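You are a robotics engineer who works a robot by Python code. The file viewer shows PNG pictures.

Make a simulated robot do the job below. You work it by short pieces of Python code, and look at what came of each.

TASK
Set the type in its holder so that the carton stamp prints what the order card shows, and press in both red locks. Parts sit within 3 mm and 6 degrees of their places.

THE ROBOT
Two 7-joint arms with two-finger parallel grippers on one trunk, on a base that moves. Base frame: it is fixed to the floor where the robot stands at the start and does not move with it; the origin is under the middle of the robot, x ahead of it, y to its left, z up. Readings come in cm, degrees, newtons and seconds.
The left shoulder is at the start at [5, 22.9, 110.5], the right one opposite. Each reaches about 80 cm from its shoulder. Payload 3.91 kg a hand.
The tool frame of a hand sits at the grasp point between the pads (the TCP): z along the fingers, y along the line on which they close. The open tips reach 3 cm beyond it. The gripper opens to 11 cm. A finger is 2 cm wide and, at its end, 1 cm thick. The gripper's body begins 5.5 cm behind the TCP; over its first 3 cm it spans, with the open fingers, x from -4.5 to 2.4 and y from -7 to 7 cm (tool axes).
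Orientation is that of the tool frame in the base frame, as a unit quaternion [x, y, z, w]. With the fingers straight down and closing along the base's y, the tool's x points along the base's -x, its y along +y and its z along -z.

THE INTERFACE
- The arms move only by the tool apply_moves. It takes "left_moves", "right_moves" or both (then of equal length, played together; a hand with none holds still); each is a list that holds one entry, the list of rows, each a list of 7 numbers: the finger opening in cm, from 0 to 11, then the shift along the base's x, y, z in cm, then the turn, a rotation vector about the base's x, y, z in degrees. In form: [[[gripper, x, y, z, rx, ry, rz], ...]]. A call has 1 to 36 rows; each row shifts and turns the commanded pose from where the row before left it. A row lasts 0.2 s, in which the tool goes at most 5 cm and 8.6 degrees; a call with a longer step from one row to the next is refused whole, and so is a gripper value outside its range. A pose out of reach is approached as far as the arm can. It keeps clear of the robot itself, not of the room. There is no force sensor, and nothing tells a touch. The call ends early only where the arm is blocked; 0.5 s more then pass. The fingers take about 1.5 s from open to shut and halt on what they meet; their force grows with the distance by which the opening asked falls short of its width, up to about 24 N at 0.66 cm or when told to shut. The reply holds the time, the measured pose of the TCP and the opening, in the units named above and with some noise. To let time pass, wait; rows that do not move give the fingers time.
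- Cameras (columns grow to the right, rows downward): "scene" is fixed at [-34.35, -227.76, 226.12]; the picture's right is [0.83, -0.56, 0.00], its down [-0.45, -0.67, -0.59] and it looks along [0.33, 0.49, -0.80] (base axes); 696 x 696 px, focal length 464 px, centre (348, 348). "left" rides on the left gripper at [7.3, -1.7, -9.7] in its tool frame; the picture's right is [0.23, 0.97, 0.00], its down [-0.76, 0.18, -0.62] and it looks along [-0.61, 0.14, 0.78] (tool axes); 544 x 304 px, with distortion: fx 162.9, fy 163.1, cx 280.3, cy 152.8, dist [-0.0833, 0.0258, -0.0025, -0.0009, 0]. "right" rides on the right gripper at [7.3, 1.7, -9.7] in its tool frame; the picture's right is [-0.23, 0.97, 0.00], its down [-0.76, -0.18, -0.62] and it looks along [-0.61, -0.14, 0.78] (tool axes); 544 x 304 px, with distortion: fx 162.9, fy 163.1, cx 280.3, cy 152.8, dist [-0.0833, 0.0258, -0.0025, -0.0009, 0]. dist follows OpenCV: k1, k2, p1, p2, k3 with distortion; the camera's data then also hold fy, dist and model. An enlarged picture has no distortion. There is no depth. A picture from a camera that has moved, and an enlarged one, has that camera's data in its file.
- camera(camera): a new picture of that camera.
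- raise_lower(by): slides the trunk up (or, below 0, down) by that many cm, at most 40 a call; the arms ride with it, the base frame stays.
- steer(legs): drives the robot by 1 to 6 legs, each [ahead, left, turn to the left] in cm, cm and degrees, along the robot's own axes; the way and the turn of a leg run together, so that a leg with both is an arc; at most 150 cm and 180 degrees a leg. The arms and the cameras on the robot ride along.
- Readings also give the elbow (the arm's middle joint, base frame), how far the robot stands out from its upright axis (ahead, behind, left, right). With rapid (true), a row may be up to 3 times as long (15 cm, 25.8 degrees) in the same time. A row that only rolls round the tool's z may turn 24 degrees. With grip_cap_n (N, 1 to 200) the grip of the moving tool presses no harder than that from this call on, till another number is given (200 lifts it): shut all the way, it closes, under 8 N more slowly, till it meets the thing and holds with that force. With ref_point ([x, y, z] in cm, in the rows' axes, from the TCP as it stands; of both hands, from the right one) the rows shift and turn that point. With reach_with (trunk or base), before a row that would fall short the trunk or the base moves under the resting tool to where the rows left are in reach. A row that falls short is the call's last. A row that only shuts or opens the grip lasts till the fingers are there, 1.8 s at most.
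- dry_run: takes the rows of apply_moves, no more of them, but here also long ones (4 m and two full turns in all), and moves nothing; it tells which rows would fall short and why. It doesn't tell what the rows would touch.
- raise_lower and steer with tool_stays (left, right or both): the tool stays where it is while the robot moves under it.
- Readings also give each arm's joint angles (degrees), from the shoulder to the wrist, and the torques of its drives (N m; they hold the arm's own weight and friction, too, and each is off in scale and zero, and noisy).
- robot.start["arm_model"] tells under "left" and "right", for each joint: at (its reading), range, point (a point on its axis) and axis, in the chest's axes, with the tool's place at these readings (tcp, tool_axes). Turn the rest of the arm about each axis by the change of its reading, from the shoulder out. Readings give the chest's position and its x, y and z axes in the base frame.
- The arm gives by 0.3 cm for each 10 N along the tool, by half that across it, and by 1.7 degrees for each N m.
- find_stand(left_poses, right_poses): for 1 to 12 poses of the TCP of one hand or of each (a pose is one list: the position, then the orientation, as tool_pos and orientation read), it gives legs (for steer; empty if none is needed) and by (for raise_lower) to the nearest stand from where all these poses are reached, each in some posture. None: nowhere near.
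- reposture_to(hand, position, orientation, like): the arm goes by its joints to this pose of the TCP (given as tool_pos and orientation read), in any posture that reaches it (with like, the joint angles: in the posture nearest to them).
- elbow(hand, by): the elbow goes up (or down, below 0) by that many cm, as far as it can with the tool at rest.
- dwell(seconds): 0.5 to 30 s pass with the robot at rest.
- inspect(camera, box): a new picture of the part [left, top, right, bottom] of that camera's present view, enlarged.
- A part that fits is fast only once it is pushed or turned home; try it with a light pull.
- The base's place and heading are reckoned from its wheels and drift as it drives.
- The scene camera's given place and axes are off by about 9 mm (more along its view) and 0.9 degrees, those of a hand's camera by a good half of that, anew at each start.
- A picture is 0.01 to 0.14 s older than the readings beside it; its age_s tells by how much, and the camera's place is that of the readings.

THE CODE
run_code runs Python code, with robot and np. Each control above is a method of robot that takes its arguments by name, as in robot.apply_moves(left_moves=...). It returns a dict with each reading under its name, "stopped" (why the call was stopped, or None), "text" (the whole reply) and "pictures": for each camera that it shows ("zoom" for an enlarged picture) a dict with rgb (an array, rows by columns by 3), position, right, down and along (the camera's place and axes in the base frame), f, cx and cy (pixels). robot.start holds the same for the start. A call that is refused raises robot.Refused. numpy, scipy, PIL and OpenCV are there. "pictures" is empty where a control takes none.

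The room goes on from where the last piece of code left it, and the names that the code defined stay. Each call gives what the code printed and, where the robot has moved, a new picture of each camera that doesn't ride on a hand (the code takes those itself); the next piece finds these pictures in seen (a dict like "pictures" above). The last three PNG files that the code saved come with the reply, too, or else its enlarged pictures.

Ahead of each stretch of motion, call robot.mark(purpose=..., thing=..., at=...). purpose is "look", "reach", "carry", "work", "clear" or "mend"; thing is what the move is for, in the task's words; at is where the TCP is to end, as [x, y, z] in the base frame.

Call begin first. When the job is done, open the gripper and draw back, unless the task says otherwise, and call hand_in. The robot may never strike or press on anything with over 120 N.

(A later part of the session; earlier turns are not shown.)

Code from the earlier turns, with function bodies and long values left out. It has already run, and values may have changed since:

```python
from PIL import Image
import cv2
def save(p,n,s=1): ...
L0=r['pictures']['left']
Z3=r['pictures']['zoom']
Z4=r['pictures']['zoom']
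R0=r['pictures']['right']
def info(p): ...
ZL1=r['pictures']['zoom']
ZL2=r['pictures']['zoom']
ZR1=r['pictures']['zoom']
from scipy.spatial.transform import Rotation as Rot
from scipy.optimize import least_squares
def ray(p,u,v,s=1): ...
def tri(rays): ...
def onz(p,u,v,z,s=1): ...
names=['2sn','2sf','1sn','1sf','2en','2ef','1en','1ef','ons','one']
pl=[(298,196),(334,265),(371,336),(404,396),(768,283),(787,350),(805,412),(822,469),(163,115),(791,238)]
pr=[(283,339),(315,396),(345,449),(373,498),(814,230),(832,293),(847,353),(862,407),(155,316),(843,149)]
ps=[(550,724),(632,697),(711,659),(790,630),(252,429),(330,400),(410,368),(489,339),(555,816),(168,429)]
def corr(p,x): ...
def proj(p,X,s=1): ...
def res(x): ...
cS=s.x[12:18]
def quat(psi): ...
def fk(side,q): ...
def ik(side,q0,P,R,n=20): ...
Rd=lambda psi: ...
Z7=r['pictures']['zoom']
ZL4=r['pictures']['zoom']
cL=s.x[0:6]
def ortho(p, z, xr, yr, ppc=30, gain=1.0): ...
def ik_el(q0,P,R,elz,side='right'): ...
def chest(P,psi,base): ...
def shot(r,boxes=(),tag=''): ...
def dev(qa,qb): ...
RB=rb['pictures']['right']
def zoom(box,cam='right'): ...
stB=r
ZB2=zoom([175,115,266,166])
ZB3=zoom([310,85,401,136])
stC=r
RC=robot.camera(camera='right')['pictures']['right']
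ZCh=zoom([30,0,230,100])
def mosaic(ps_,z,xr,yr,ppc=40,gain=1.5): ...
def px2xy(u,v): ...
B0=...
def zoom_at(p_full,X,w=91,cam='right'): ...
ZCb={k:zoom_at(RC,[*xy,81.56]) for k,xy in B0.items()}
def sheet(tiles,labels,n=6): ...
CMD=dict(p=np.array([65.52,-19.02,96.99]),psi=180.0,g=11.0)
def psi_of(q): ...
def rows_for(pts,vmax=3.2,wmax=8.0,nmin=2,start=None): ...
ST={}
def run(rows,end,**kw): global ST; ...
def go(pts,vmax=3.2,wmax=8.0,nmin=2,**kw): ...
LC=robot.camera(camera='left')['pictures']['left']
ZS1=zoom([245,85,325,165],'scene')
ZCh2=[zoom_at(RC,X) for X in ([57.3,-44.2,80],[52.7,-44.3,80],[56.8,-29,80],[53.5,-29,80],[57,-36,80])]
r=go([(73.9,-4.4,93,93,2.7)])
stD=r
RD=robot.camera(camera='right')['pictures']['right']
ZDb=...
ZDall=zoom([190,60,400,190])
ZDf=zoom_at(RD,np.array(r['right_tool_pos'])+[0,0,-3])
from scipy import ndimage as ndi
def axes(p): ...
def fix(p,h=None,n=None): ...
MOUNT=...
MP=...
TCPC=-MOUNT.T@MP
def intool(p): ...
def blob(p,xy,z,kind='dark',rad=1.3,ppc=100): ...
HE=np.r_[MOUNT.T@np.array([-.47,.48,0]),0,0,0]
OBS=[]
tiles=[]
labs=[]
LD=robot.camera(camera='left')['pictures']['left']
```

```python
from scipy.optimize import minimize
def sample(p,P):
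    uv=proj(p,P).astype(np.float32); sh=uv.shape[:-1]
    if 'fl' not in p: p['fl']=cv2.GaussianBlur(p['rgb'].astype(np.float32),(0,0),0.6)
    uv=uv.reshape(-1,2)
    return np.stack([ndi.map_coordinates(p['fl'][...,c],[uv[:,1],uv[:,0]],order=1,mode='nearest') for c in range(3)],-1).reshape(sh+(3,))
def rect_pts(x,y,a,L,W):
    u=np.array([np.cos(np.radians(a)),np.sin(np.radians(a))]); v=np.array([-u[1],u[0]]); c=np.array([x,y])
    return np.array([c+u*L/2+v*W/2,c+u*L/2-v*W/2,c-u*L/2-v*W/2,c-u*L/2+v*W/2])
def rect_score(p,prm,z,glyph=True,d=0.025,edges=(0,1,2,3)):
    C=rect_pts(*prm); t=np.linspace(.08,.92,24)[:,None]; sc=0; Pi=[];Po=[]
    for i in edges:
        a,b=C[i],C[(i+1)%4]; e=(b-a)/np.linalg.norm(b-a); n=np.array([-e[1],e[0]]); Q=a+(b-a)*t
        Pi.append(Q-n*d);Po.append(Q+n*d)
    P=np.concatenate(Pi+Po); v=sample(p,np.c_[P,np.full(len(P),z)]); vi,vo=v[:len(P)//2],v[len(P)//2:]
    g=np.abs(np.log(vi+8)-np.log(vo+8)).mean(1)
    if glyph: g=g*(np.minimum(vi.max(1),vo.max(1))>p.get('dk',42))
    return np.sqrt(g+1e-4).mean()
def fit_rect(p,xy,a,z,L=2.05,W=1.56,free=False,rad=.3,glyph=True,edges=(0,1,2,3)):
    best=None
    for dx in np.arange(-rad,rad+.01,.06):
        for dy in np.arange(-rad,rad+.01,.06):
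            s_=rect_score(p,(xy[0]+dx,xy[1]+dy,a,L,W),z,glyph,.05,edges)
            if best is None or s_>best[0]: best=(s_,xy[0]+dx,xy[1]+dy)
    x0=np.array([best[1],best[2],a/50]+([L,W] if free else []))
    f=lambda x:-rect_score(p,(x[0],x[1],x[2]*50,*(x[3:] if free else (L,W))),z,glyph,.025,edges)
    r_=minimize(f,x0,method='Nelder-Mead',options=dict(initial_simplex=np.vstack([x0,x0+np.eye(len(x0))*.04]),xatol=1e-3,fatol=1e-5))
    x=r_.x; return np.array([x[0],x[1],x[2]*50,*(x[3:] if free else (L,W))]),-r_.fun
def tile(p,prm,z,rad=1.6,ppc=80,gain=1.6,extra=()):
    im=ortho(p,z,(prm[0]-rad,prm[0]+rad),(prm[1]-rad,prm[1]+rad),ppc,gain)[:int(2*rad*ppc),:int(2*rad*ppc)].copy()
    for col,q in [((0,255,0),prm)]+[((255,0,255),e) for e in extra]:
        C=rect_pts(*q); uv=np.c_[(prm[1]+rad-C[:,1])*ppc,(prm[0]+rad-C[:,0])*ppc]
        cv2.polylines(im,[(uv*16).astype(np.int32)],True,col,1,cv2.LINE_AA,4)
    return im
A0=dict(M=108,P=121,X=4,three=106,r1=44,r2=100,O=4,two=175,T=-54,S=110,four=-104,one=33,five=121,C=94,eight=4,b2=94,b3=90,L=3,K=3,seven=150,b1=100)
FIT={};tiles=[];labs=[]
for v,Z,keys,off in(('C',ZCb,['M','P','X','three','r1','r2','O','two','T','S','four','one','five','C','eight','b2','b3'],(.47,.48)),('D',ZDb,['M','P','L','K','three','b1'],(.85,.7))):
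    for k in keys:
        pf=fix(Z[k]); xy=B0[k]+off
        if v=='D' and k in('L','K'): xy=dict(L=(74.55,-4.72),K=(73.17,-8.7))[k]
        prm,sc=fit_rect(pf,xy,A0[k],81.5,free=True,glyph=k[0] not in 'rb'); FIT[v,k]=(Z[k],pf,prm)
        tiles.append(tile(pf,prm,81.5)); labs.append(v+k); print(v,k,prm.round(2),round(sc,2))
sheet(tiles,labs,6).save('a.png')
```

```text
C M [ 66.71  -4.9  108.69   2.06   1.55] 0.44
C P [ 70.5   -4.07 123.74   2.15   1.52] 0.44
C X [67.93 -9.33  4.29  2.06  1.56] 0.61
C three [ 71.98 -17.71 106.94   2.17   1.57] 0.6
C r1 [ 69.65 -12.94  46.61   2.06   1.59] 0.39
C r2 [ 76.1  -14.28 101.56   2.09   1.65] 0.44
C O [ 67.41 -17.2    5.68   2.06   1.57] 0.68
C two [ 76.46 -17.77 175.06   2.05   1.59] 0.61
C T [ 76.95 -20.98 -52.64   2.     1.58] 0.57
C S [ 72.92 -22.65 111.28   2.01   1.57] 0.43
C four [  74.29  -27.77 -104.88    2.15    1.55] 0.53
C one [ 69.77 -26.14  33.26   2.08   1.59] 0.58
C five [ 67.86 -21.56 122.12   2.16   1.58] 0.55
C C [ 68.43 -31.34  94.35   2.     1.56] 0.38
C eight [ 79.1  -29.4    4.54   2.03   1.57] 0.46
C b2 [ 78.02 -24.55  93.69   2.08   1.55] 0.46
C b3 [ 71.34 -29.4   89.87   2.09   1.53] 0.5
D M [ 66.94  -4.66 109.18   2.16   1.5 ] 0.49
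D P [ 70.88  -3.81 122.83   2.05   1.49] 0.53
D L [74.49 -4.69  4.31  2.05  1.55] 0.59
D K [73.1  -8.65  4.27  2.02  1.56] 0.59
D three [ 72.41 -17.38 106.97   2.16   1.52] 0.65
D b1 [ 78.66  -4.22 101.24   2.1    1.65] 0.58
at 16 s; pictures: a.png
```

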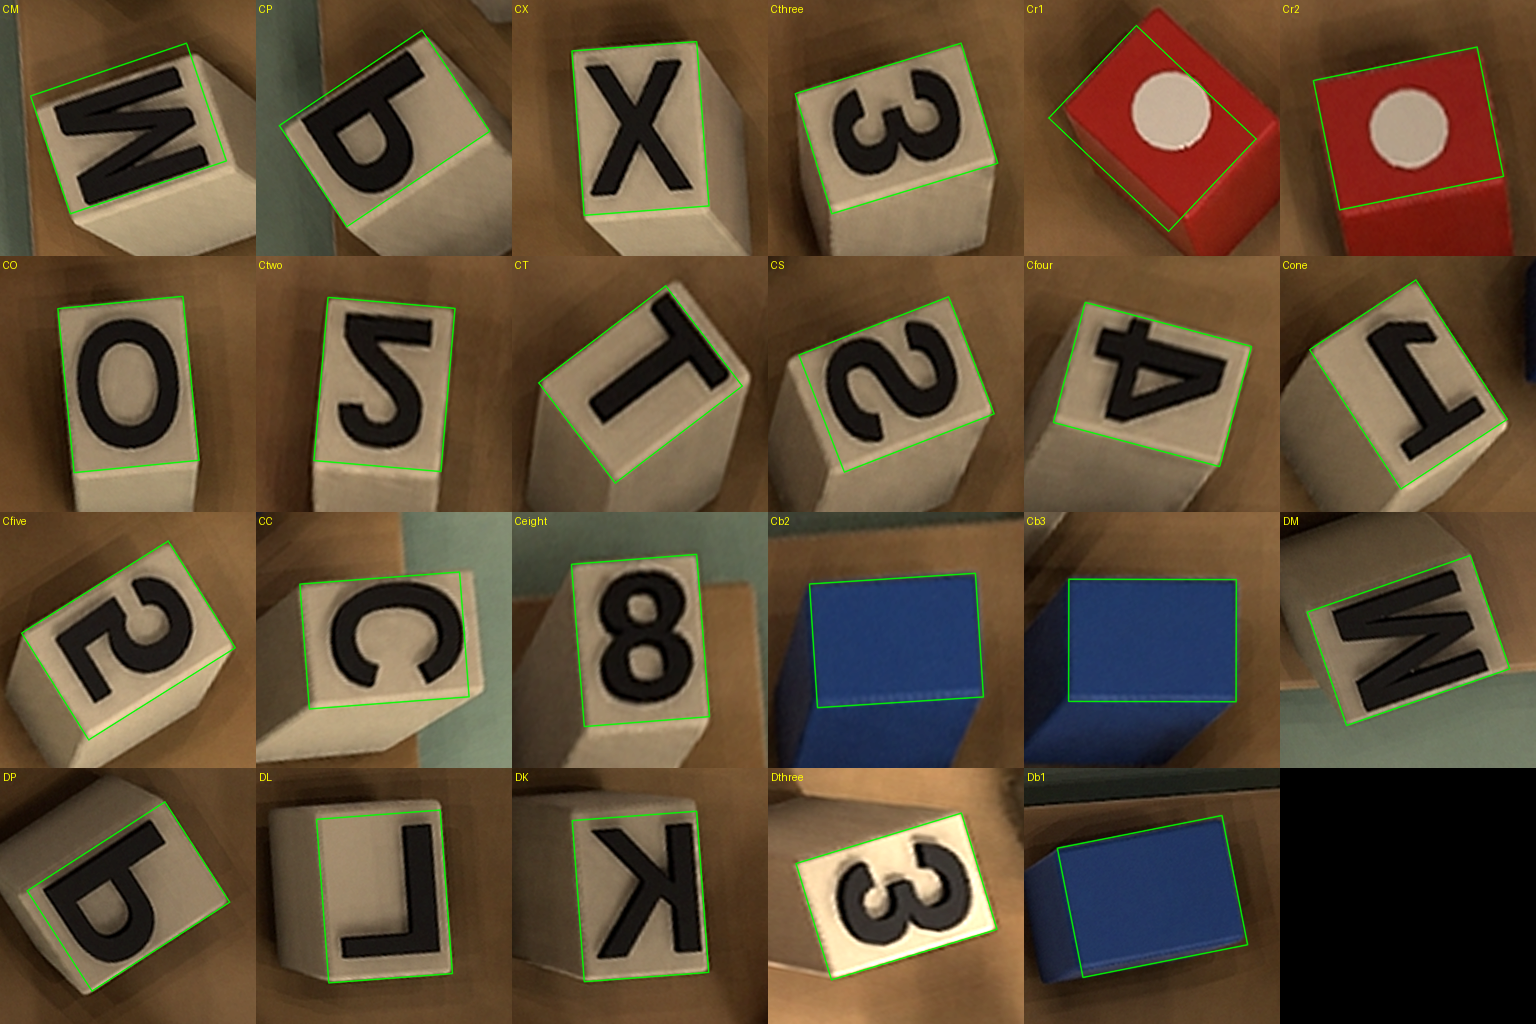

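```python
def gcenter(p,xy,a,z,kind='dark',rad=1.5,ppc=100,fr=0.3):
    im=ortho(p,z,(xy[0]-rad,xy[0]+rad),(xy[1]-rad,xy[1]+rad),ppc).astype(np.float32)
    g=cv2.GaussianBlur(im[...,0] if kind=='dark' else -im[...,1],(0,0),1.0)
    n=g.shape[0]; yy,xx=np.mgrid[:g.shape[0],:g.shape[1]]; rr=np.hypot(yy-n/2,xx-n/2)/ppc
    lo,hi=np.percentile(g[rr<.75],[8,85]); m=g<lo+(hi-lo)*(fr if kind=='dark' else .5)
    m=ndi.binary_opening(m,iterations=3)
    lab,k=ndi.label(m); sc=[((lab==i+1)&(rr<.7)).sum() for i in range(k)]; mm=lab==np.argmax(sc)+1
    X=np.c_[xy[0]+rad-yy[mm]/ppc,xy[1]+rad-xx[mm]/ppc]
    u=np.array([np.cos(np.radians(a)),np.sin(np.radians(a))]); v=np.array([-u[1],u[0]])
    s1=np.percentile(X@u,[.3,99.7]); s2=np.percentile(X@v,[.3,99.7])
    return np.r_[u*s1.mean()+v*s2.mean(),z],(round(np.ptp(s1),2),round(np.ptp(s2),2))
ANG={k:v for k,v in A0.items()}
for (v,k),(z_,pf,prm) in FIT.items(): ANG[k]=prm[2]
ANG.update(M=109,P=123)
OBS=[]
for (v,k),(p,pf,prm) in FIT.items():
    if k[0]=='b': continue
    X,sz=gcenter(pf,prm[:2],ANG[k],81.56,'light' if k[0]=='r' else 'dark'); print(v,k,X.round(2),sz)
    OBS.append((k,v,p,proj(pf,X),1.0))
Xr,_=gcenter(fix(ZDb['r1']),(70.45,-12.67),0,81.56,'light'); 
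pf=fix(ZDb['r1']); OBS.append(('r1','D',ZDb['r1'],proj(pf,np.array([70.445,-12.67,81.56])),2.0))
# holder corners
def unz(uv,s): return (np.array(uv,float)+.5)/s-.5
for n,b in zip(names,pr):
    if n!='one': OBS.append((n,'A',ZR1,unz(b,2),1.0))
for n,b in {'2sn':(6,379),'2sf':(90,478),'2en':(781,187),'2ef':(835,299),'1en':(887,402),'1ef':(934,496),'ofe':(1025,549),'1sm':(968,561)}.items(): OBS.append((n,'B',ZB2,unz(b,2),1.0))
def hpx(u,v): return np.array([62-v/60,-25-u/60,80.04])
for n,b in {'2sn':(1107,612),'2sf':(1099,472),'1sn':(1094,336),'1sf':(1087,196),'2ef':(210,501),'1en':(206,365),'1ef':(201,226),'ons':(1289,708),'ofe':(125,126),'1sm':(196,124)}.items():
    OBS.append((n,'C',ZCh,proj(ZCh,hpx(*b)),.6))
for n,a in zip(names,pl):
    if n!='one': OBS.append((n,'L0',ZL1,unz(a,2),1.0))
FING=[(ZB2,(472,178),1,-1,11.01),(ZB2,(585,375),-1,-1,11.01),(ZB3,(355,213),1,1,11.01),(ZB3,(354,452),-1,1,11.01),(ZDf,(286,187),1,-1,2.65),(ZDf,(670,101),1,1,2.65)]
HN=names[:9]+['ofe','1sm']
def solve(OBS,FING,sig=(.04,.05),verbose=True):
    pn=list(dict.fromkeys(o[0] for o in OBS)); vs=list(dict.fromkeys(o[1] for o in OBS))
    P0=[]
    for n in pn:
        o=[o for o in OBS if o[0]==n and o[1]!='L0'][-1]; P0.append(onz(fix(o[2]),*o[3],80.1 if n in HN else 81.56))
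    nv=len(vs)
    def un(x): return x[:6],x[6:9],x[9:12],x[12:12+6*nv].reshape(-1,6),x[12+6*nv:].reshape(-1,3)
    def res(x):
        h,fg,od,N,P=un(x); r=[]; cache={}
        for n,v,p,uv,sg in OBS:
            X=P[pn.index(n)]
            if v in('A','B','L0'): X=Rot.from_euler('z',od[2],degrees=True).apply(X-[20,0,0])+[20+od[0],od[1],0]
            if id(p) not in cache: cache[id(p)]=corr(p,N[vs.index(v)]) if v=='L0' else fix(p,h,N[vs.index(v)])
            r+=list((proj(cache[id(p)],X)-uv)/sg)
        for p,uv,sx,sy,g in FING:
            r+=list((proj(fix(intool(p),h),[sx*fg[0],sy*(g/2+fg[1]),fg[2]])-unz(uv,2))/1.5)
        r+=[(fg[0]-.98)/.03,(fg[1]-.06)/.05,(fg[2]-3)/.06]+list(od/[.5,.5,.5])+list(h/[.35,.35,.35,.35,.35,.35])
        for v,n in zip(vs,N): r+=list(n/([.3]*3+[.35]*3 if v=='L0' else [sig[0]]*3+[sig[1]]*3))
        for grp in (HN,[k for k in pn if k not in HN and k[0] not in 'rb'],['r1','r2']):
            z=P[[pn.index(n) for n in grp if n in pn],2]; r+=list((z-z.mean())/.01)
        return np.array(r)
    x0=np.r_[HE,.98,.06,3,0,0,0,np.zeros(6*nv),np.ravel(P0)]
    s_=least_squares(res,x0,loss='soft_l1',max_nfev=25); h,fg,od,N,P=un(s_.x)
    sd=np.sqrt(np.diag(np.linalg.inv(s_.jac.T@s_.jac)))
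    if verbose:
        print('cost',round(s_.cost,1),'h',h.round(3),'+-',sd[:6].round(3),'tool shift',(MOUNT@h[:3]).round(3),'fg',fg.round(3),'od',od.round(2))
        for v,n in zip(vs,N): print(v,n.round(2))
        rr=s_.fun[:2*len(OBS)].reshape(-1,2); print('big res',[(o[0],o[1],x.round(1).tolist()) for o,x in zip(OBS,rr) if np.abs(x).max()>1.8],'fing',s_.fun[2*len(OBS):2*len(OBS)+2*len(FING)].round(1))
    return h,dict(zip(pn,P)),dict(zip(vs,N)),fg
MP=np.array([7.3,1.7,-9.7]); TCPC=-MOUNT.T@MP
h,PTS,NV,fg=solve(OBS,FING)
for k,v in PTS.items(): print(k,v.round(2))
```

```text
C M [66.6  -4.97 81.56] (np.float64(1.58), np.float64(1.28))
C P [70.47 -4.08 81.56] (np.float64(1.57), np.float64(1.3))
C X [67.92 -9.31 81.56] (np.float64(1.6), np.float64(1.17))
C three [ 72.01 -17.71  81.56] (np.float64(1.56), np.float64(1.09))
C r1 [ 69.84 -13.18  81.56] (np.float64(0.95), np.float64(0.95))
C r2 [ 76.05 -14.3   81.56] (np.float64(0.94), np.float64(0.95))
C O [ 67.4  -17.2   81.56] (np.float64(1.58), np.float64(1.23))
C two [ 76.46 -17.76  81.56] (np.float64(1.62), np.float64(1.05))
C T [ 77.05 -21.06  81.56] (np.float64(1.62), np.float64(1.28))
C S [ 72.95 -22.57  81.56] (np.float64(1.59), np.float64(1.24))
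C four [ 74.34 -27.78  81.56] (np.float64(1.58), np.float64(1.24))
C one [ 69.76 -26.17  81.56] (np.float64(1.59), np.float64(1.09))
C five [ 67.87 -21.57  81.56] (np.float64(1.59), np.float64(1.09))
C C [ 68.49 -31.46  81.56] (np.float64(1.62), np.float64(1.24))
C eight [ 79.09 -29.41  81.56] (np.float64(1.6), np.float64(1.11))
D M [66.96 -4.66 81.56] (np.float64(1.57), np.float64(1.31))
D P [70.88 -3.74 81.56] (np.float64(1.58), np.float64(1.3))
D L [74.56 -4.7  81.56] (np.float64(1.59), np.float64(1.21))
D K [73.18 -8.7  81.56] (np.float64(1.58), np.float64(1.24))
D three [ 72.43 -17.41  81.56] (np.float64(1.62), np.float64(1.09))
cost 12.9 h [ 0.213  0.322  0.295 -0.054  0.455  0.248] +- [0.039 0.052 0.078 0.133 0.134 0.103] tool shift [-0.473  0.109  0.029] fg [0.973 0.092 2.998] od [-0.36  0.11 -0.06]
C [-0.04  0.03  0.02  0.    0.01  0.02]
D [ 0.04 -0.03 -0.01 -0.01 -0.01 -0.01]
A [ 0.01 -0.02  0.01 -0.03 -0.01  0.01]
B [-0.01  0.02 -0.01  0.02  0.   -0.01]
L0 [ 0.32 -0.1  -0.03  0.15 -0.21 -0.1 ]
big res [] fing [ 0.2 -0.4 -0.1 -0.1 -0.1  0.2 -0.1  0.3 -0.5 -0.1 -0.1  0.3]
M [66.74 -4.86 81.22]
P [70.69 -3.94 81.22]
X [68.09 -9.29 81.22]
three [ 72.25 -17.82  81.22]
r1 [ 70.17 -13.18  80.93]
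r2 [ 76.56 -14.32  80.93]
O [ 67.55 -17.31  81.22]
two [ 76.75 -17.87  81.22]
T [ 77.34 -21.21  81.22]
S [ 73.17 -22.75  81.22]
four [ 74.57 -28.    81.22]
one [ 69.94 -26.39  81.22]
five [ 68.03 -21.74  81.22]
C [ 68.65 -31.71  81.22]
eight [ 79.38 -29.65  81.22]
L [74.41 -4.91 81.22]
K [73.02 -8.97 81.22]
2sn [ 52.47 -42.65  80.24]
2sf [ 54.76 -42.56  80.24]
1sn [ 56.99 -42.47  80.24]
1sf [ 59.27 -42.37  80.24]
2en [ 51.95 -28.11  80.24]
2ef [ 54.23 -28.03  80.24]
1en [ 56.48 -27.95  80.24]
1ef [ 58.75 -27.87  80.24]
ons [ 50.9  -45.63  80.24]
ofe [ 60.4  -26.62  80.24]
1sm [ 60.44 -27.78  80.24]
at 16 s; pictures: none, as the robot has not moved
```

```python
OBS2=list(OBS)
S3=corr(Z3,cS); 
for k in ['M','P','X','L','K','three','two','T','S','four','one','five','O','r1','r2']:
    xy=PTS[k][:2]-[.9,.15]
    X,sz=gcenter(S3,xy,ANG[k],81.56 if k[0]!='r' else 81.3,'light' if k[0]=='r' else 'dark',fr=.4)
    X,sz=gcenter(S3,X[:2],ANG[k],X[2],'light' if k[0]=='r' else 'dark',fr=.4)
    print('S',k,(X-PTS[k]).round(2),sz); OBS2.append((k,'S',Z3,proj(S3,X),1.2))
for n,c in zip(names[:9],ps): OBS2.append((n,'S',Z4,unz(c,1.5),1.5))
L2=corr(ZL2,cL)
for k in ['M','P','X','L','K','two','C','r1','r2']:
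    xy=PTS[k][:2]-[.9,.15]
    X,sz=gcenter(L2,xy,ANG[k],81.56 if k[0]!='r' else 81.3,'light' if k[0]=='r' else 'dark',fr=.4)
    X,sz=gcenter(L2,X[:2],ANG[k],X[2],'light' if k[0]=='r' else 'dark',fr=.4)
    print('L',k,(X-PTS[k]).round(2),sz); OBS2.append((k,'L0',ZL2,proj(L2,X),.7))
def solve(OBS,FING,sig=(.04,.05),verbose=True):
    pn=list(dict.fromkeys(o[0] for o in OBS)); vs=list(dict.fromkeys(o[1] for o in OBS))
    P0=[]
    for n in pn:
        o=[o for o in OBS if o[0]==n and o[1] not in('L0','S')][-1]; P0.append(onz(fix(o[2]),*o[3],80.1 if n in HN else 81.4))
    nv=len(vs); grp={}
    for i,o in enumerate(OBS): grp.setdefault((id(o[2]),o[1]),[]).append(i)
    pi=np.array([pn.index(o[0]) for o in OBS]); UV=np.array([o[3] for o in OBS]); SG=np.array([o[4] for o in OBS])[:,None]
    def un(x): return x[:6],x[6:9],x[9:12],x[12:12+6*nv].reshape(-1,6),x[12+6*nv:].reshape(-1,3)
    def res(x):
        h,fg,od,N,P=un(x); E=np.zeros_like(UV)
        Pw=Rot.from_euler('z',od[2],degrees=True).apply(P-[20,0,0])+[20+od[0],od[1],0]
        for (i_,v),ii in grp.items():
            p=OBS[ii[0]][2]; c=corr(p,N[vs.index(v)]) if v in('L0','S') else fix(p,h,N[vs.index(v)])
            E[ii]=proj(c,(Pw if v in('A','B','L0','S') else P)[pi[ii]])
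        r=list(((E-UV)/SG).ravel())
        for p,uv,sx,sy,g in FING:
            r+=list((proj(fix(intool(p),h),[sx*fg[0],sy*(g/2+fg[1]),fg[2]])-unz(uv,2))/1.5)
        r+=[(fg[0]-.98)/.03,(fg[1]-.06)/.05,(fg[2]-3)/.06]+list(od/[.5,.5,.5])+list(h/[.35,.35,.35,.35,.35,.35])
        for v,n in zip(vs,N): r+=list(n/([.3]*3+[.35]*3 if v=='L0' else [.7,.7,.9,.6,.6,.6] if v=='S' else [sig[0]]*3+[sig[1]]*3))
        for g_ in (HN,[k for k in pn if k not in HN and k[0] not in 'rb'],['r1','r2']):
            z=P[[pn.index(n) for n in g_ if n in pn],2]; r+=list((z-z.mean())/.01)
        return np.array(r)
    N0=np.zeros((nv,6)); 
    if 'S' in vs: N0[vs.index('S')]=cS
    x0=np.r_[HE,.98,.06,3,0,0,0,N0.ravel(),np.ravel(P0)]
    s_=least_squares(res,x0,max_nfev=15); s_=least_squares(res,s_.x,loss='soft_l1',max_nfev=15); h,fg,od,N,P=un(s_.x)
    sd=np.sqrt(np.diag(np.linalg.inv(s_.jac.T@s_.jac)))
    if verbose:
        print('cost',round(s_.cost,1),'h',h.round(3),'+-',sd[:6].round(3),'tool shift',(MOUNT@h[:3]).round(3),'fg',fg.round(3),'od',od.round(2))
        for v,n in zip(vs,N): print(v,n.round(2))
        rr=s_.fun[:2*len(OBS)].reshape(-1,2); print('big res',[(o[0],o[1],x.round(1).tolist()) for o,x in zip(OBS,rr) if np.abs(x).max()>1.8],'fing',s_.fun[2*len(OBS):2*len(OBS)+2*len(FING)].round(1))
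        sP=un(sd)[4]; print('sd M',sP[pn.index('M')].round(3),'sd holder',sP[pn.index('1sn')].round(3))
    return h,dict(zip(pn,P)),dict(zip(vs,N)),fg,od
h,PTS,NV,fg,od=solve(OBS2,FING)
for k,v in PTS.items(): print(k,v.round(2))
```

```text
S M [-0.91 -0.22  0.34] (np.float64(1.59), np.float64(1.31))
S P [-0.93 -0.19  0.34] (np.float64(1.63), np.float64(1.4))
S X [-0.94 -0.11  0.34] (np.float64(1.62), np.float64(1.28))
S L [-0.99 -0.17  0.34] (np.float64(1.65), np.float64(1.35))
S K [-0.98 -0.13  0.34] (np.float64(1.63), np.float64(1.33))
S three [-0.97 -0.03  0.34] (np.float64(1.63), np.float64(1.13))
S two [-0.94  0.17  0.34] (np.float64(1.62), np.float64(1.49))
S T [-0.94  0.03  0.34] (np.float64(1.63), np.float64(1.4))
S S [-0.92  0.05  0.34] (np.float64(1.63), np.float64(1.33))
S four [-0.93  0.09  0.34] (np.float64(1.69), np.float64(1.22))
S one [-0.91  0.06  0.34] (np.float64(1.71), np.float64(1.1))
S five [-0.91  0.    0.34] (np.float64(1.61), np.float64(1.18))
S O [-0.92 -0.01  0.34] (np.float64(1.6), np.float64(1.4))
S r1 [-0.96 -0.1   0.37] (np.float64(0.99), np.float64(0.95))
S r2 [-0.97 -0.05  0.37] (np.float64(0.97), np.float64(0.98))
L M [-0.86 -0.24  0.34] (np.float64(1.51), np.float64(1.28))
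L P [-0.28  0.05  0.34] (np.float64(1.7), np.float64(2.63))
L X [-0.91 -0.21  0.34] (np.float64(1.57), np.float64(1.09))
L L [-1.01 -0.25  0.34] (np.float64(1.57), np.float64(1.12))
L K [-0.97 -0.22  0.34] (np.float64(1.57), np.float64(1.12))
L two [-1.   -0.1   0.34] (np.float64(1.57), np.float64(1.03))
L C [-0.88  0.01  0.34] (np.float64(1.59), np.float64(1.26))
L r1 [-0.94 -0.14  0.37] (np.float64(1.0), np.float64(1.01))
L r2 [-1.02 -0.13  0.37] (np.float64(1.01), np.float64(1.01))
cost 37.0 h [ 0.209  0.312  0.331 -0.078  0.456  0.322] +- [0.037 0.051 0.073 0.13  0.133 0.09 ] tool shift [-0.486  0.101  0.064] fg [0.971 0.08  2.996] od [-0.11  0.09 -0.09]
C [-0.01  0.09  0.03  0.01 -0.    0.02]
D [ 0.   -0.08  0.   -0.01 -0.   -0.01]
A [-0.03 -0.07 -0.01 -0.04  0.02 -0.01]
B [ 0.02  0.06 -0.02  0.04 -0.01  0.  ]
L0 [ 0.61  0.12 -0.1   0.05 -0.08 -0.25]
S [ 0.78 -0.3   0.15 -0.53 -0.65 -0.01]
big res [('P', 'L0', [-4.1, -8.9])] fing [ 0.1 -0.1 -0.2  0.1  0.  -0.2  0.  -0.1 -0.2 -0.2 -0.4  0.3]
sd M [0.043 0.11  0.114] sd holder [0.082 0.148 0.119]
M [66.78 -4.88 81.38]
P [70.7  -3.96 81.38]
X [68.1  -9.28 81.38]
three [ 72.22 -17.75  81.38]
r1 [ 70.17 -13.15  81.09]
r2 [ 76.52 -14.28  81.09]
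O [ 67.56 -17.24  81.38]
two [ 76.69 -17.79  81.38]
T [ 77.29 -21.13  81.38]
S [ 73.14 -22.65  81.38]
four [ 74.52 -27.87  81.38]
one [ 69.92 -26.25  81.38]
five [ 68.03 -21.64  81.38]
C [ 68.63 -31.53  81.38]
eight [ 79.29 -29.5   81.38]
L [74.38 -4.94 81.38]
K [73.   -8.97 81.38]
2sn [ 52.44 -42.84  79.89]
2sf [ 54.75 -42.77  79.89]
1sn [ 57.01 -42.66  79.89]
1sf [ 59.32 -42.57  79.89]
2en [ 51.94 -28.16  79.89]
2ef [ 54.23 -28.08  79.89]
1en [ 56.51 -28.    79.89]
1ef [ 58.82 -27.92  79.89]
ons [ 50.85 -45.86  79.89]
ofe [ 60.48 -26.66  79.89]
1sm [ 60.52 -27.83  79.89]
at 16 s; pictures: none, as the robot has not moved
```

```python
OBS2=[o for o in OBS2 if not(o[0]=='P' and o[1]=='L0')]
h,PTS,NV,fg,od=solve(OBS2,FING,verbose=False); HE=h.copy()
def world(p,v):  # scene/left picture into present base frame
    q=corr(p,NV[v]); Rz=Rot.from_euler('z',-od[2],degrees=True).as_matrix()
    q['position']=Rz@(q['position']-[20+od[0],od[1],0])+[20,0,0]
    for k in('right','down','along'): q[k]=Rz@q[k]
    q.pop('fl',None); return q
ZG=PTS['M'][2]; ZH=PTS['1sn'][2]; print(ZG,ZH)
X7,_=gcenter(world(ZL2,'L0'),(77.2,-8.7),150,ZG,fr=.4); X7s,_=gcenter(world(Z3,'S'),(77.2,-8.7),150,ZG,fr=.4); print('7',X7,X7s)
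BL={k:np.array([*PTS[k][:2],ANG[k]]) for k in PTS if k not in HN}
BL['seven']=np.array([*X7[:2],150])
tiles=[];labs=[]
for k,p,v in (('b1',ZDb['b1'],'D'),('b2',ZCb['b2'],'C'),('b3',ZCb['b3'],'C')):
    pf=fix(p,None,NV[v]); X=onz(pf,*proj(FIT[v,k][1],np.r_[FIT[v,k][2][:2],81.5]),81.05)
    prm,sc=fit_rect(pf,X[:2],ANG[k],81.05,free=True,glyph=False,rad=.06); print(k,prm.round(2)); BL[k]=prm[:3]
    tiles+=[tile(pf,prm,81.05),tile(world(Z3,'S'),prm,81.05)]; labs+=[k,k+' scene']
for k in('r1','r2'):
    prm=np.r_[BL[k],2.1,1.65]; tiles+=[tile(fix(ZCb[k],None,NV['C']),prm,81.05)]; labs+=[k]
tiles+=[tile(world(ZL2,'L0'),np.r_[BL['seven'],2.1,1.56],ZG-.05)]; labs+=['7']
for k in('O','two','five'):
    prm=np.r_[BL[k],2.1,1.56]; tiles+=[tile(fix(ZCb[k],None,NV['C']),prm,ZG-.05-2.6)]; labs+=[k+' base 2.6']
sheet(tiles,labs,6).save('a.png')
for dz,n in((0.9,'b.png'),):
    a=mosaic([fix(p,None,NV['C']) for p in ZCh2+[ZCh]],ZH-dz,(50,61),(-46,-26),70,1.8)
    b=ortho(world(Z4,'S'),ZH-dz,(50,61),(-46,-26),70,2.2)
    for im in(a,b):
        for c in'12':
            uv=np.array([[(-26-PTS[c+e][1])*70,(61-PTS[c+e][0])*70] for e in('sn','sf','ef','en')]); cv2.polylines(im,[(uv*16).astype(np.int32)],True,(0,255,0),1,cv2.LINE_AA,4)
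    Image.fromarray(a).save('b.png'); Image.fromarray(b).save('c.png')
```

```text
81.38444414082869 79.89167163431067
7 [77.19448557 -8.84203838 81.38444414] [77.46538775 -8.22801443 81.38444414]
b1 [ 78.56  -4.56 101.26   2.15   1.68]
b2 [ 78.45 -24.71  93.52   2.11   1.58]
b3 [ 71.63 -29.61  89.74   2.11   1.55]
at 16 s; pictures: a.png, b.png, c.png
```

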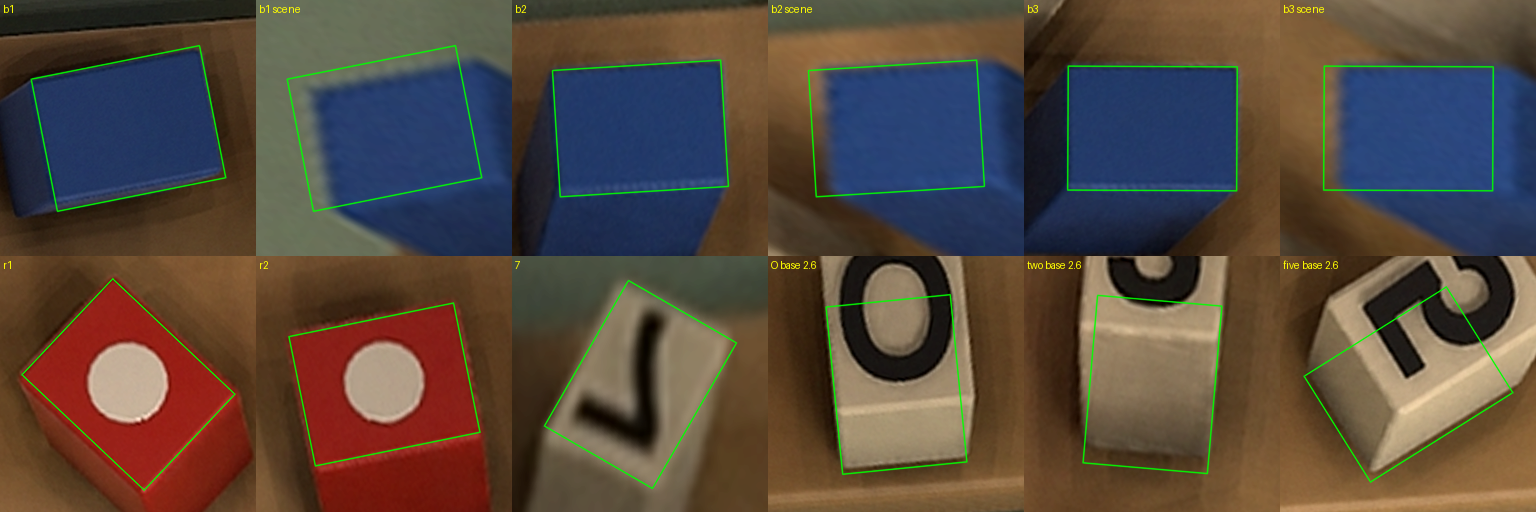

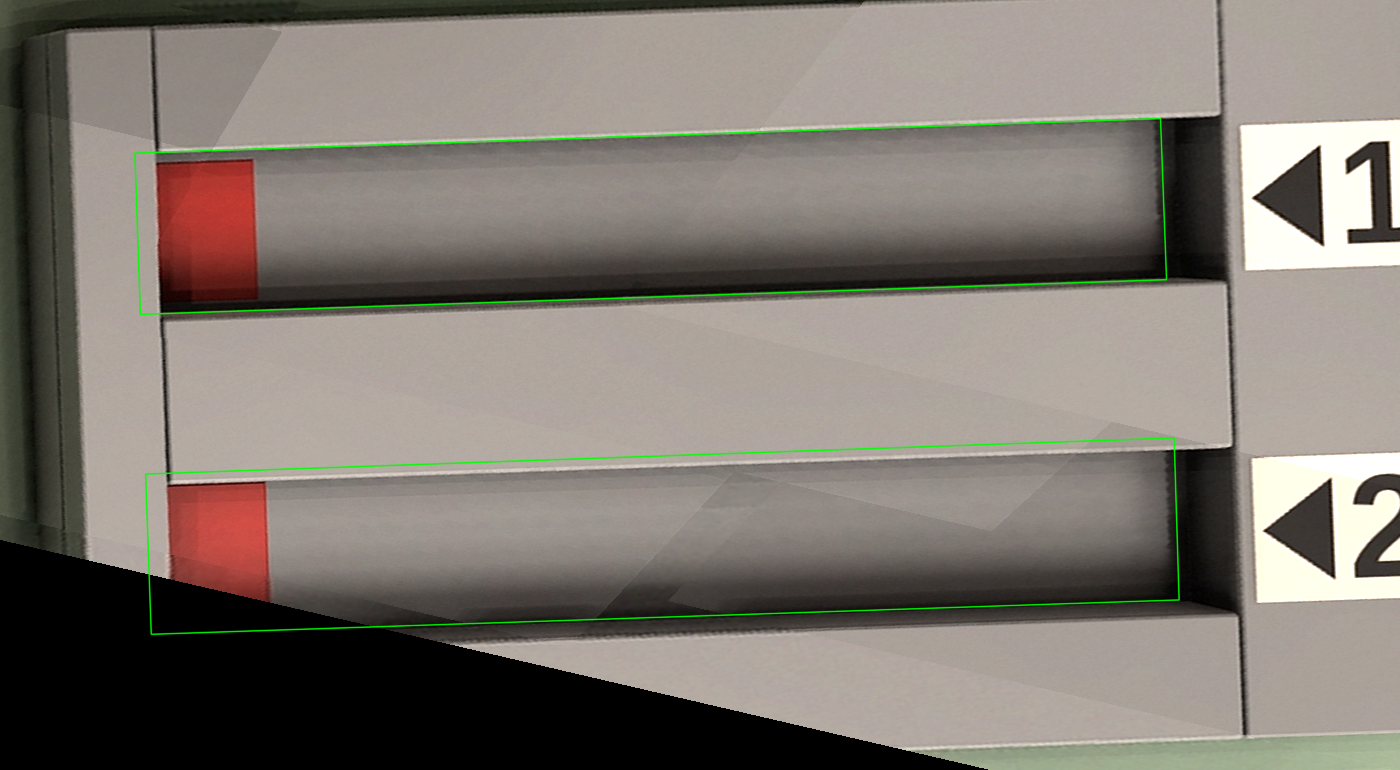

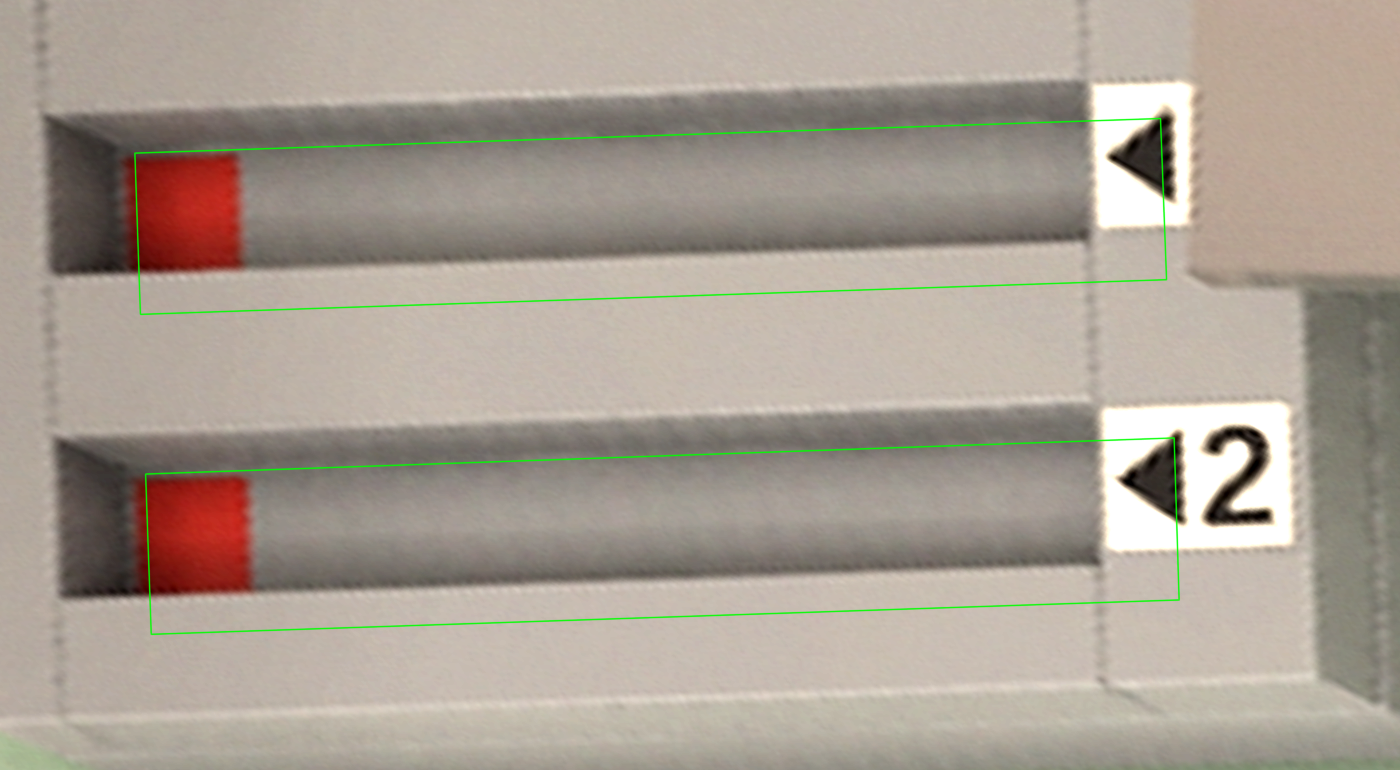

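```python
BLEN,BWID=2.1,1.6
def poly_dist(A,B):
    def sd(P,Q):
        m=1e9
        for p in P:
            for i in range(4):
                a,b=Q[i],Q[(i+1)%4]; t=np.clip((p-a)@(b-a)/((b-a)@(b-a)),0,1); m=min(m,np.linalg.norm(p-a-t*(b-a)))
        return m
    ar,_=cv2.intersectConvexConvex(A.astype(np.float32),B.astype(np.float32))
    return -ar if ar>1e-6 else min(sd(A,B),sd(B,A))
def grip_xy(b,off):  # off: along the block's left (= +y when set)
    a=np.radians(b[2]); return b[:2]+off*np.array([-np.sin(a),np.cos(a)])
def clearance(k,g,off,present,lat=0):
    b=BL[k]; a=np.radians(b[2]); u=np.array([np.cos(a),np.sin(a)]); c=grip_xy(b,off)+lat*u; out=[]
    for s_ in(1,-1):
        F=rect_pts(*(c+s_*u*(g/2+.54)),b[2],1.08,2.0)
        out.append(min((round(poly_dist(F,rect_pts(*BL[o],BLEN,BWID)),2),o) for o in present if o!=k))
    return out
present=set(BL)
seq=['L','O','T','b3','two','four','seven','one','r1','M','b2','three','five','b1','P','C','S','r2']
for k in seq:
    print(k,BL[k].round(2),[(off,clearance(k,3.0,off,present)) for off in((-.8,-.5,.3) if k=='L' else (.3,))]); present.discard(k)
# S: which end is the narrower (top) one
pf=fix(ZCb['S'],None,NV['C'])
def upright(pf,b,z,ppc=200,rad=1.3):
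    a=np.radians(b[2]); u=np.array([np.cos(a),np.sin(a)]); v=np.array([-u[1],u[0]]); t=np.arange(rad,-rad,-1/ppc)
    V,U=np.meshgrid(t,t); P=b[:2]+U[...,None]*u+V[...,None]*v
    uv=proj(pf,np.concatenate([P,np.full(U.shape+(1,),z)],-1)).astype(np.float32)
    return np.clip(cv2.remap(pf['rgb'].astype(np.uint8),uv[...,0],uv[...,1],cv2.INTER_CUBIC)*1.7,0,255).astype(np.uint8)
tiles=[upright(fix(ZCb[k],None,NV['C']),BL[k],ZG)[:,::-1].copy() for k in('S','three','C','O','five','two')]
sheet(tiles,['S','3','C','O','5','2'],3).save('a.png')
m=tiles[0][...,0]<75
m[:,:100]=0;m[:,-100:]=0;m[:80]=0;m[-80:]=0
for nm,sl in(('top',m[:260]),('bottom',m[260:])): print(nm,sl.sum(),np.flatnonzero(sl.any(0))[[0,-1]])
```

```text
L [74.38 -4.94  4.31] [(-0.8, [(np.float64(0.79), 'b1'), (np.float64(0.36), 'P')]), (-0.5, [(np.float64(0.75), 'b1'), (np.float64(0.1), 'P')]), (0.3, [(np.float64(0.69), 'b1'), (-0.04, 'P')])]
O [ 67.56 -17.24   5.68] [(0.3, [(np.float64(1.02), 'three'), (np.float64(2.96), 'five')])]
T [ 77.29 -21.13 -52.64] [(0.3, [(np.float64(0.06), 'b2'), (-0.1, 'two')])]
b3 [ 71.63 -29.61  89.74] [(0.3, [(np.float64(0.08), 'one'), (np.float64(0.83), 'C')])]
two [ 76.69 -17.79 175.06] [(0.3, [(np.float64(0.75), 'three'), (np.float64(2.21), 'r2')])]
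four [  74.52  -27.87 -104.88] [(0.3, [(np.float64(2.84), 'eight'), (np.float64(1.26), 'b2')])]
seven [ 77.19  -8.84 150.  ] [(0.3, [(np.float64(0.28), 'K'), (np.float64(2.43), 'r2')])]
one [ 69.92 -26.25  33.26] [(0.3, [(np.float64(1.09), 'S'), (np.float64(2.25), 'C')])]
r1 [ 70.17 -13.14  46.61] [(0.3, [(np.float64(1.08), 'K'), (np.float64(2.65), 'three')])]
M [ 66.78  -4.88 109.  ] [(0.3, [(np.float64(2.51), 'P'), (np.float64(0.97), 'X')])]
b2 [ 78.45 -24.71  93.52] [(0.3, [(np.float64(2.79), 'S'), (np.float64(1.45), 'eight')])]
three [ 72.22 -17.75 106.97] [(0.3, [(np.float64(3.55), 'r2'), (np.float64(1.26), 'S')])]
five [ 68.03 -21.63 122.12] [(0.3, [(np.float64(4.63), 'S'), (np.float64(2.42), 'S')])]
b1 [ 78.56  -4.56 101.26] [(0.3, [(np.float64(5.17), 'P'), (np.float64(3.88), 'K')])]
P [ 70.69  -3.97 123.  ] [(0.3, [(np.float64(5.0), 'X'), (np.float64(1.66), 'K')])]
C [ 68.63 -31.53  94.35] [(0.3, [(np.float64(6.17), 'S'), (np.float64(9.23), 'eight')])]
S [ 73.14 -22.65 111.28] [(0.3, [(np.float64(5.48), 'r2'), (np.float64(5.28), 'eight')])]
r2 [ 76.52 -14.28 101.56] [(0.3, [(np.float64(2.4), 'K'), (np.float64(6.48), 'K')])]
top 26217 [100 392]
bottom 24016 [140 381]
at 16 s; pictures: a.png
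```

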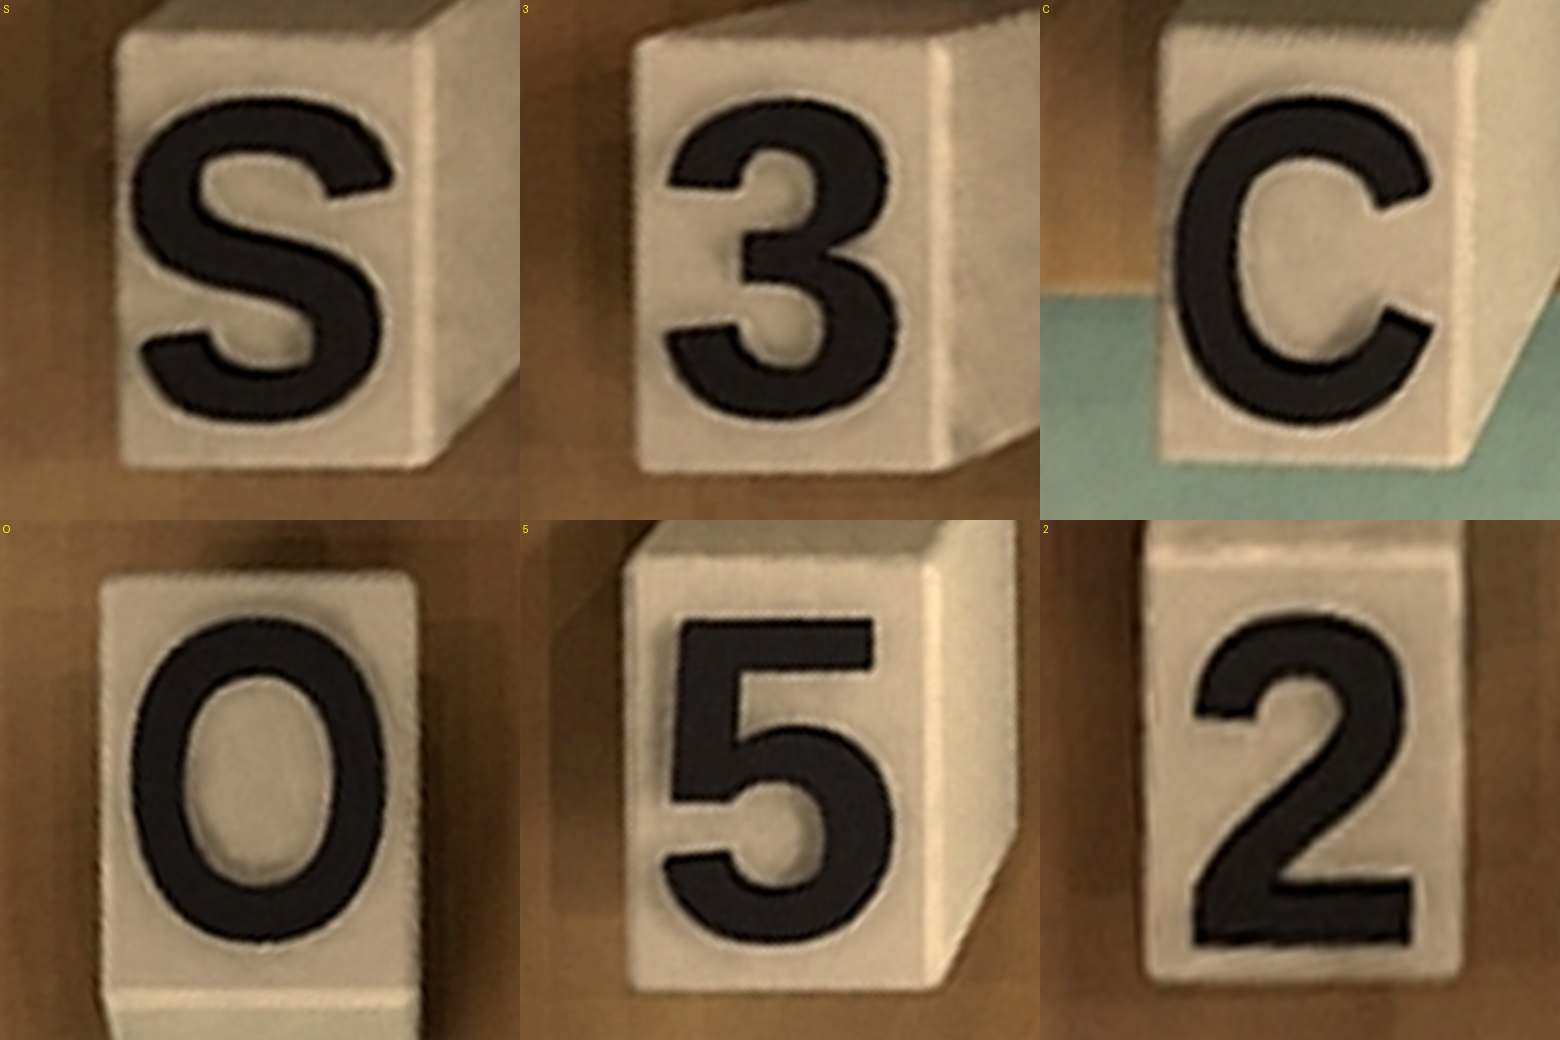

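```python
BL['S'][2]-=180; BLEN=2.17; BWID=1.59
BL['b1'][:2]=(78.5,-4.56); BL['b2'][:2]=(78.33,-24.67); BL['b3'][:2]=(71.55,-29.54)
pres=set(BL)-{'L','O'}
for g in(2.6,2.8):
    for off in np.arange(-1,1.3,.2): print(g,round(off,1),'T',[(float(a),b) for a,b in clearance('T',g,off,pres)],'L',[(float(a),b) for a,b in clearance('L',g,off,set(BL))])
for k in('b1','b2','b3'): print(k,[(off,[(float(a),b) for a,b in clearance(k,2.9,off,pres-{'T'})]) for off in(-.35,.35)])
```

```text
2.6 -1.0 T [(-0.08, 'b2'), (0.72, 'two')] L [(0.83, 'seven'), (0.6, 'P')]
2.6 -0.8 T [(-0.08, 'b2'), (0.58, 'two')] L [(0.94, 'b1'), (0.42, 'P')]
2.6 -0.6 T [(-0.08, 'b2'), (0.45, 'two')] L [(0.91, 'b1'), (0.25, 'P')]
2.6 -0.4 T [(-0.06, 'b2'), (0.31, 'two')] L [(0.89, 'b1'), (0.07, 'P')]
2.6 -0.2 T [(-0.02, 'b2'), (0.18, 'two')] L [(0.86, 'b1'), (0.0, 'P')]
2.6 -0.0 T [(-0.0, 'b2'), (0.04, 'two')] L [(0.84, 'b1'), (0.0, 'P')]
2.6 0.2 T [(0.09, 'b2'), (-0.01, 'two')] L [(0.84, 'b1'), (0.0, 'P')]
2.6 0.4 T [(0.2, 'b2'), (-0.05, 'two')] L [(0.84, 'b1'), (0.0, 'P')]
2.6 0.6 T [(0.32, 'b2'), (-0.13, 'two')] L [(0.84, 'b1'), (0.0, 'P')]
2.6 0.8 T [(0.43, 'b2'), (-0.24, 'two')] L [(0.84, 'b1'), (0.0, 'P')]
2.6 1.0 T [(0.54, 'b2'), (-0.36, 'two')] L [(0.84, 'b1'), (0.0, 'P')]
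2.6 1.2 T [(0.65, 'b2'), (-0.44, 'two')] L [(0.84, 'b1'), (0.0, 'P')]
2.8 -1.0 T [(-0.15, 'b2'), (0.64, 'two')] L [(0.83, 'seven'), (0.55, 'P')]
2.8 -0.8 T [(-0.15, 'b2'), (0.51, 'two')] L [(0.84, 'b1'), (0.37, 'P')]
2.8 -0.6 T [(-0.15, 'b2'), (0.37, 'two')] L [(0.81, 'b1'), (0.2, 'P')]
2.8 -0.4 T [(-0.11, 'b2'), (0.24, 'two')] L [(0.79, 'b1'), (0.02, 'P')]
2.8 -0.2 T [(-0.05, 'b2'), (0.11, 'two')] L [(0.76, 'b1'), (-0.01, 'P')]
2.8 -0.0 T [(-0.01, 'b2'), (-0.0, 'two')] L [(0.74, 'b1'), (-0.01, 'P')]
2.8 0.2 T [(0.01, 'b2'), (-0.03, 'two')] L [(0.74, 'b1'), (-0.01, 'P')]
2.8 0.4 T [(0.12, 'b2'), (-0.09, 'two')] L [(0.74, 'b1'), (-0.01, 'P')]
2.8 0.6 T [(0.23, 'b2'), (-0.19, 'two')] L [(0.74, 'b1'), (-0.01, 'P')]
2.8 0.8 T [(0.34, 'b2'), (-0.32, 'two')] L [(0.74, 'b1'), (-0.01, 'P')]
2.8 1.0 T [(0.45, 'b2'), (-0.46, 'two')] L [(0.74, 'b1'), (-0.01, 'P')]
2.8 1.2 T [(0.57, 'b2'), (-0.56, 'two')] L [(0.74, 'b1'), (-0.01, 'P')]
b1 [(-0.35, [(4.44, 'seven'), (1.24, 'seven')]), (0.35, [(4.22, 'seven'), (0.77, 'seven')])]
b2 [(-0.35, [(3.32, 'S'), (1.54, 'eight')]), (0.35, [(2.62, 'S'), (1.55, 'four')])]
b3 [(-0.35, [(0.38, 'one'), (1.41, 'C')]), (0.35, [(-0.0, 'one'), (0.71, 'C')])]
at 16 s; pictures: none, as the robot has not moved
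```

```python
ZDs=zoom([440,90,544,240]); save(ZDs,'a.png',2)
print('right corner',tri([ray(world(Z7,'S'),586,541,1.5),ray(world(ZL4,'L0'),416,285,2)]))
print('right bottom',tri([ray(world(Z7,'S'),586,560,1.5),ray(world(ZL4,'L0'),450,257,2)]))
o,d=ray(world(ZS1,'S'),616,355,1.5); print('left corner',o+d*(97.85-o[2])/d[2])
pf=fix(ZDs,None,NV['D']); im=np.clip(ZDs['rgb']*1.5,0,255).astype(np.uint8).copy()
for x,col in((83,(255,0,0)),(84,(0,255,0)),(85,(0,0,255))):
    uv=proj(pf,np.array([[x,-1,97.85],[x,-40,97.85]])); cv2.line(im,tuple(uv[0].astype(int).tolist()),tuple(uv[1].astype(int).tolist()),col,1)
Image.fromarray(im).resize((1088,614)).save('a.png')
```

```text
right corner (array([ 83.84284198, -45.93501522,  97.71829235]), [0.02, 0.02])
right bottom (array([ 83.84153875, -45.91533264,  96.71448532]), [0.0, 0.0])
left corner [84.64108438 -0.4015894  97.85      ]
at 16 s; pictures: a.png
```

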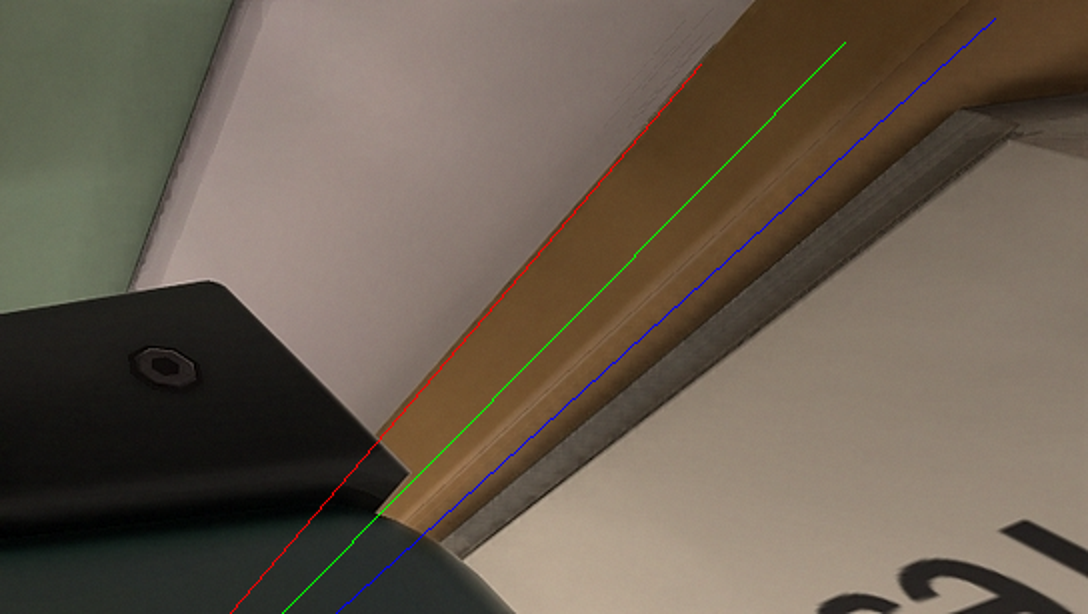

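```python
def cam_pose(p):
    A=axes(p); U,_,Vt=np.linalg.svd(A@MOUNT.T); R=U@Vt
    return np.array(p['position'])-R@MP, R
POSELOG=[]
def look(Xs=(),w=91):
    full=robot.camera(camera='right')['pictures']['right']; t,R=cam_pose(full)
    psi=np.degrees(np.arctan2(R[1,0],R[0,0]))%360
    POSELOG.append((CMD['p'].copy(),CMD['psi'],np.array(ST['right_tool_pos']),t,psi))
    print('cam-tcp',t.round(2),'minus cmd',(t-CMD['p']).round(2),'psi %.2f'%psi,'tilt',np.degrees(R[:2,2]).round(2))
    return full,t,psi,[zoom_at(fix(full),X,w) for X in Xs]
ZGRIP=83.1
b=BL['M']; xy=grip_xy(b,.3); psi=b[2]+90
robot.mark(purpose='reach',thing='type M',at=[*map(float,xy),ZGRIP])
r=go([(*xy,85.6,psi,3.2)])
full,t,ps_,(zM,zX,zP)=look([[*BL[k][:2],ZG] for k in('M','X','P')])
save(zM,'a.png',2); save(full,'b.png',2)
X,sz=gcenter(fix(zM),b[:2],b[2],ZG); print('M seen',X.round(2),sz,'map',b.round(2))
OBS2.append(('M','E',zM,proj(fix(zM),X),1.5))
```

```text
t 19.3 pos [66.42, -4.89, 85.6] err [-0.07  0.09  0.  ] psi 199.00 tilt [0.09 0.13] g 3.15 q [59.1, 18.7, -78.3, 84.5, 61.0, -88.0, 44.3] el [51.38, -30.87, 106.4] stop None
cam-tcp [66.32 -4.9  85.54] minus cmd [-0.18  0.08 -0.06] psi 199.10 tilt [0.03 0.1 ]
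M seen [66.66 -4.82 81.38] (np.float64(1.58), np.float64(1.31)) map [ 66.78  -4.88 109.  ]
at 19 s; pictures: scene, a.png, b.png
```

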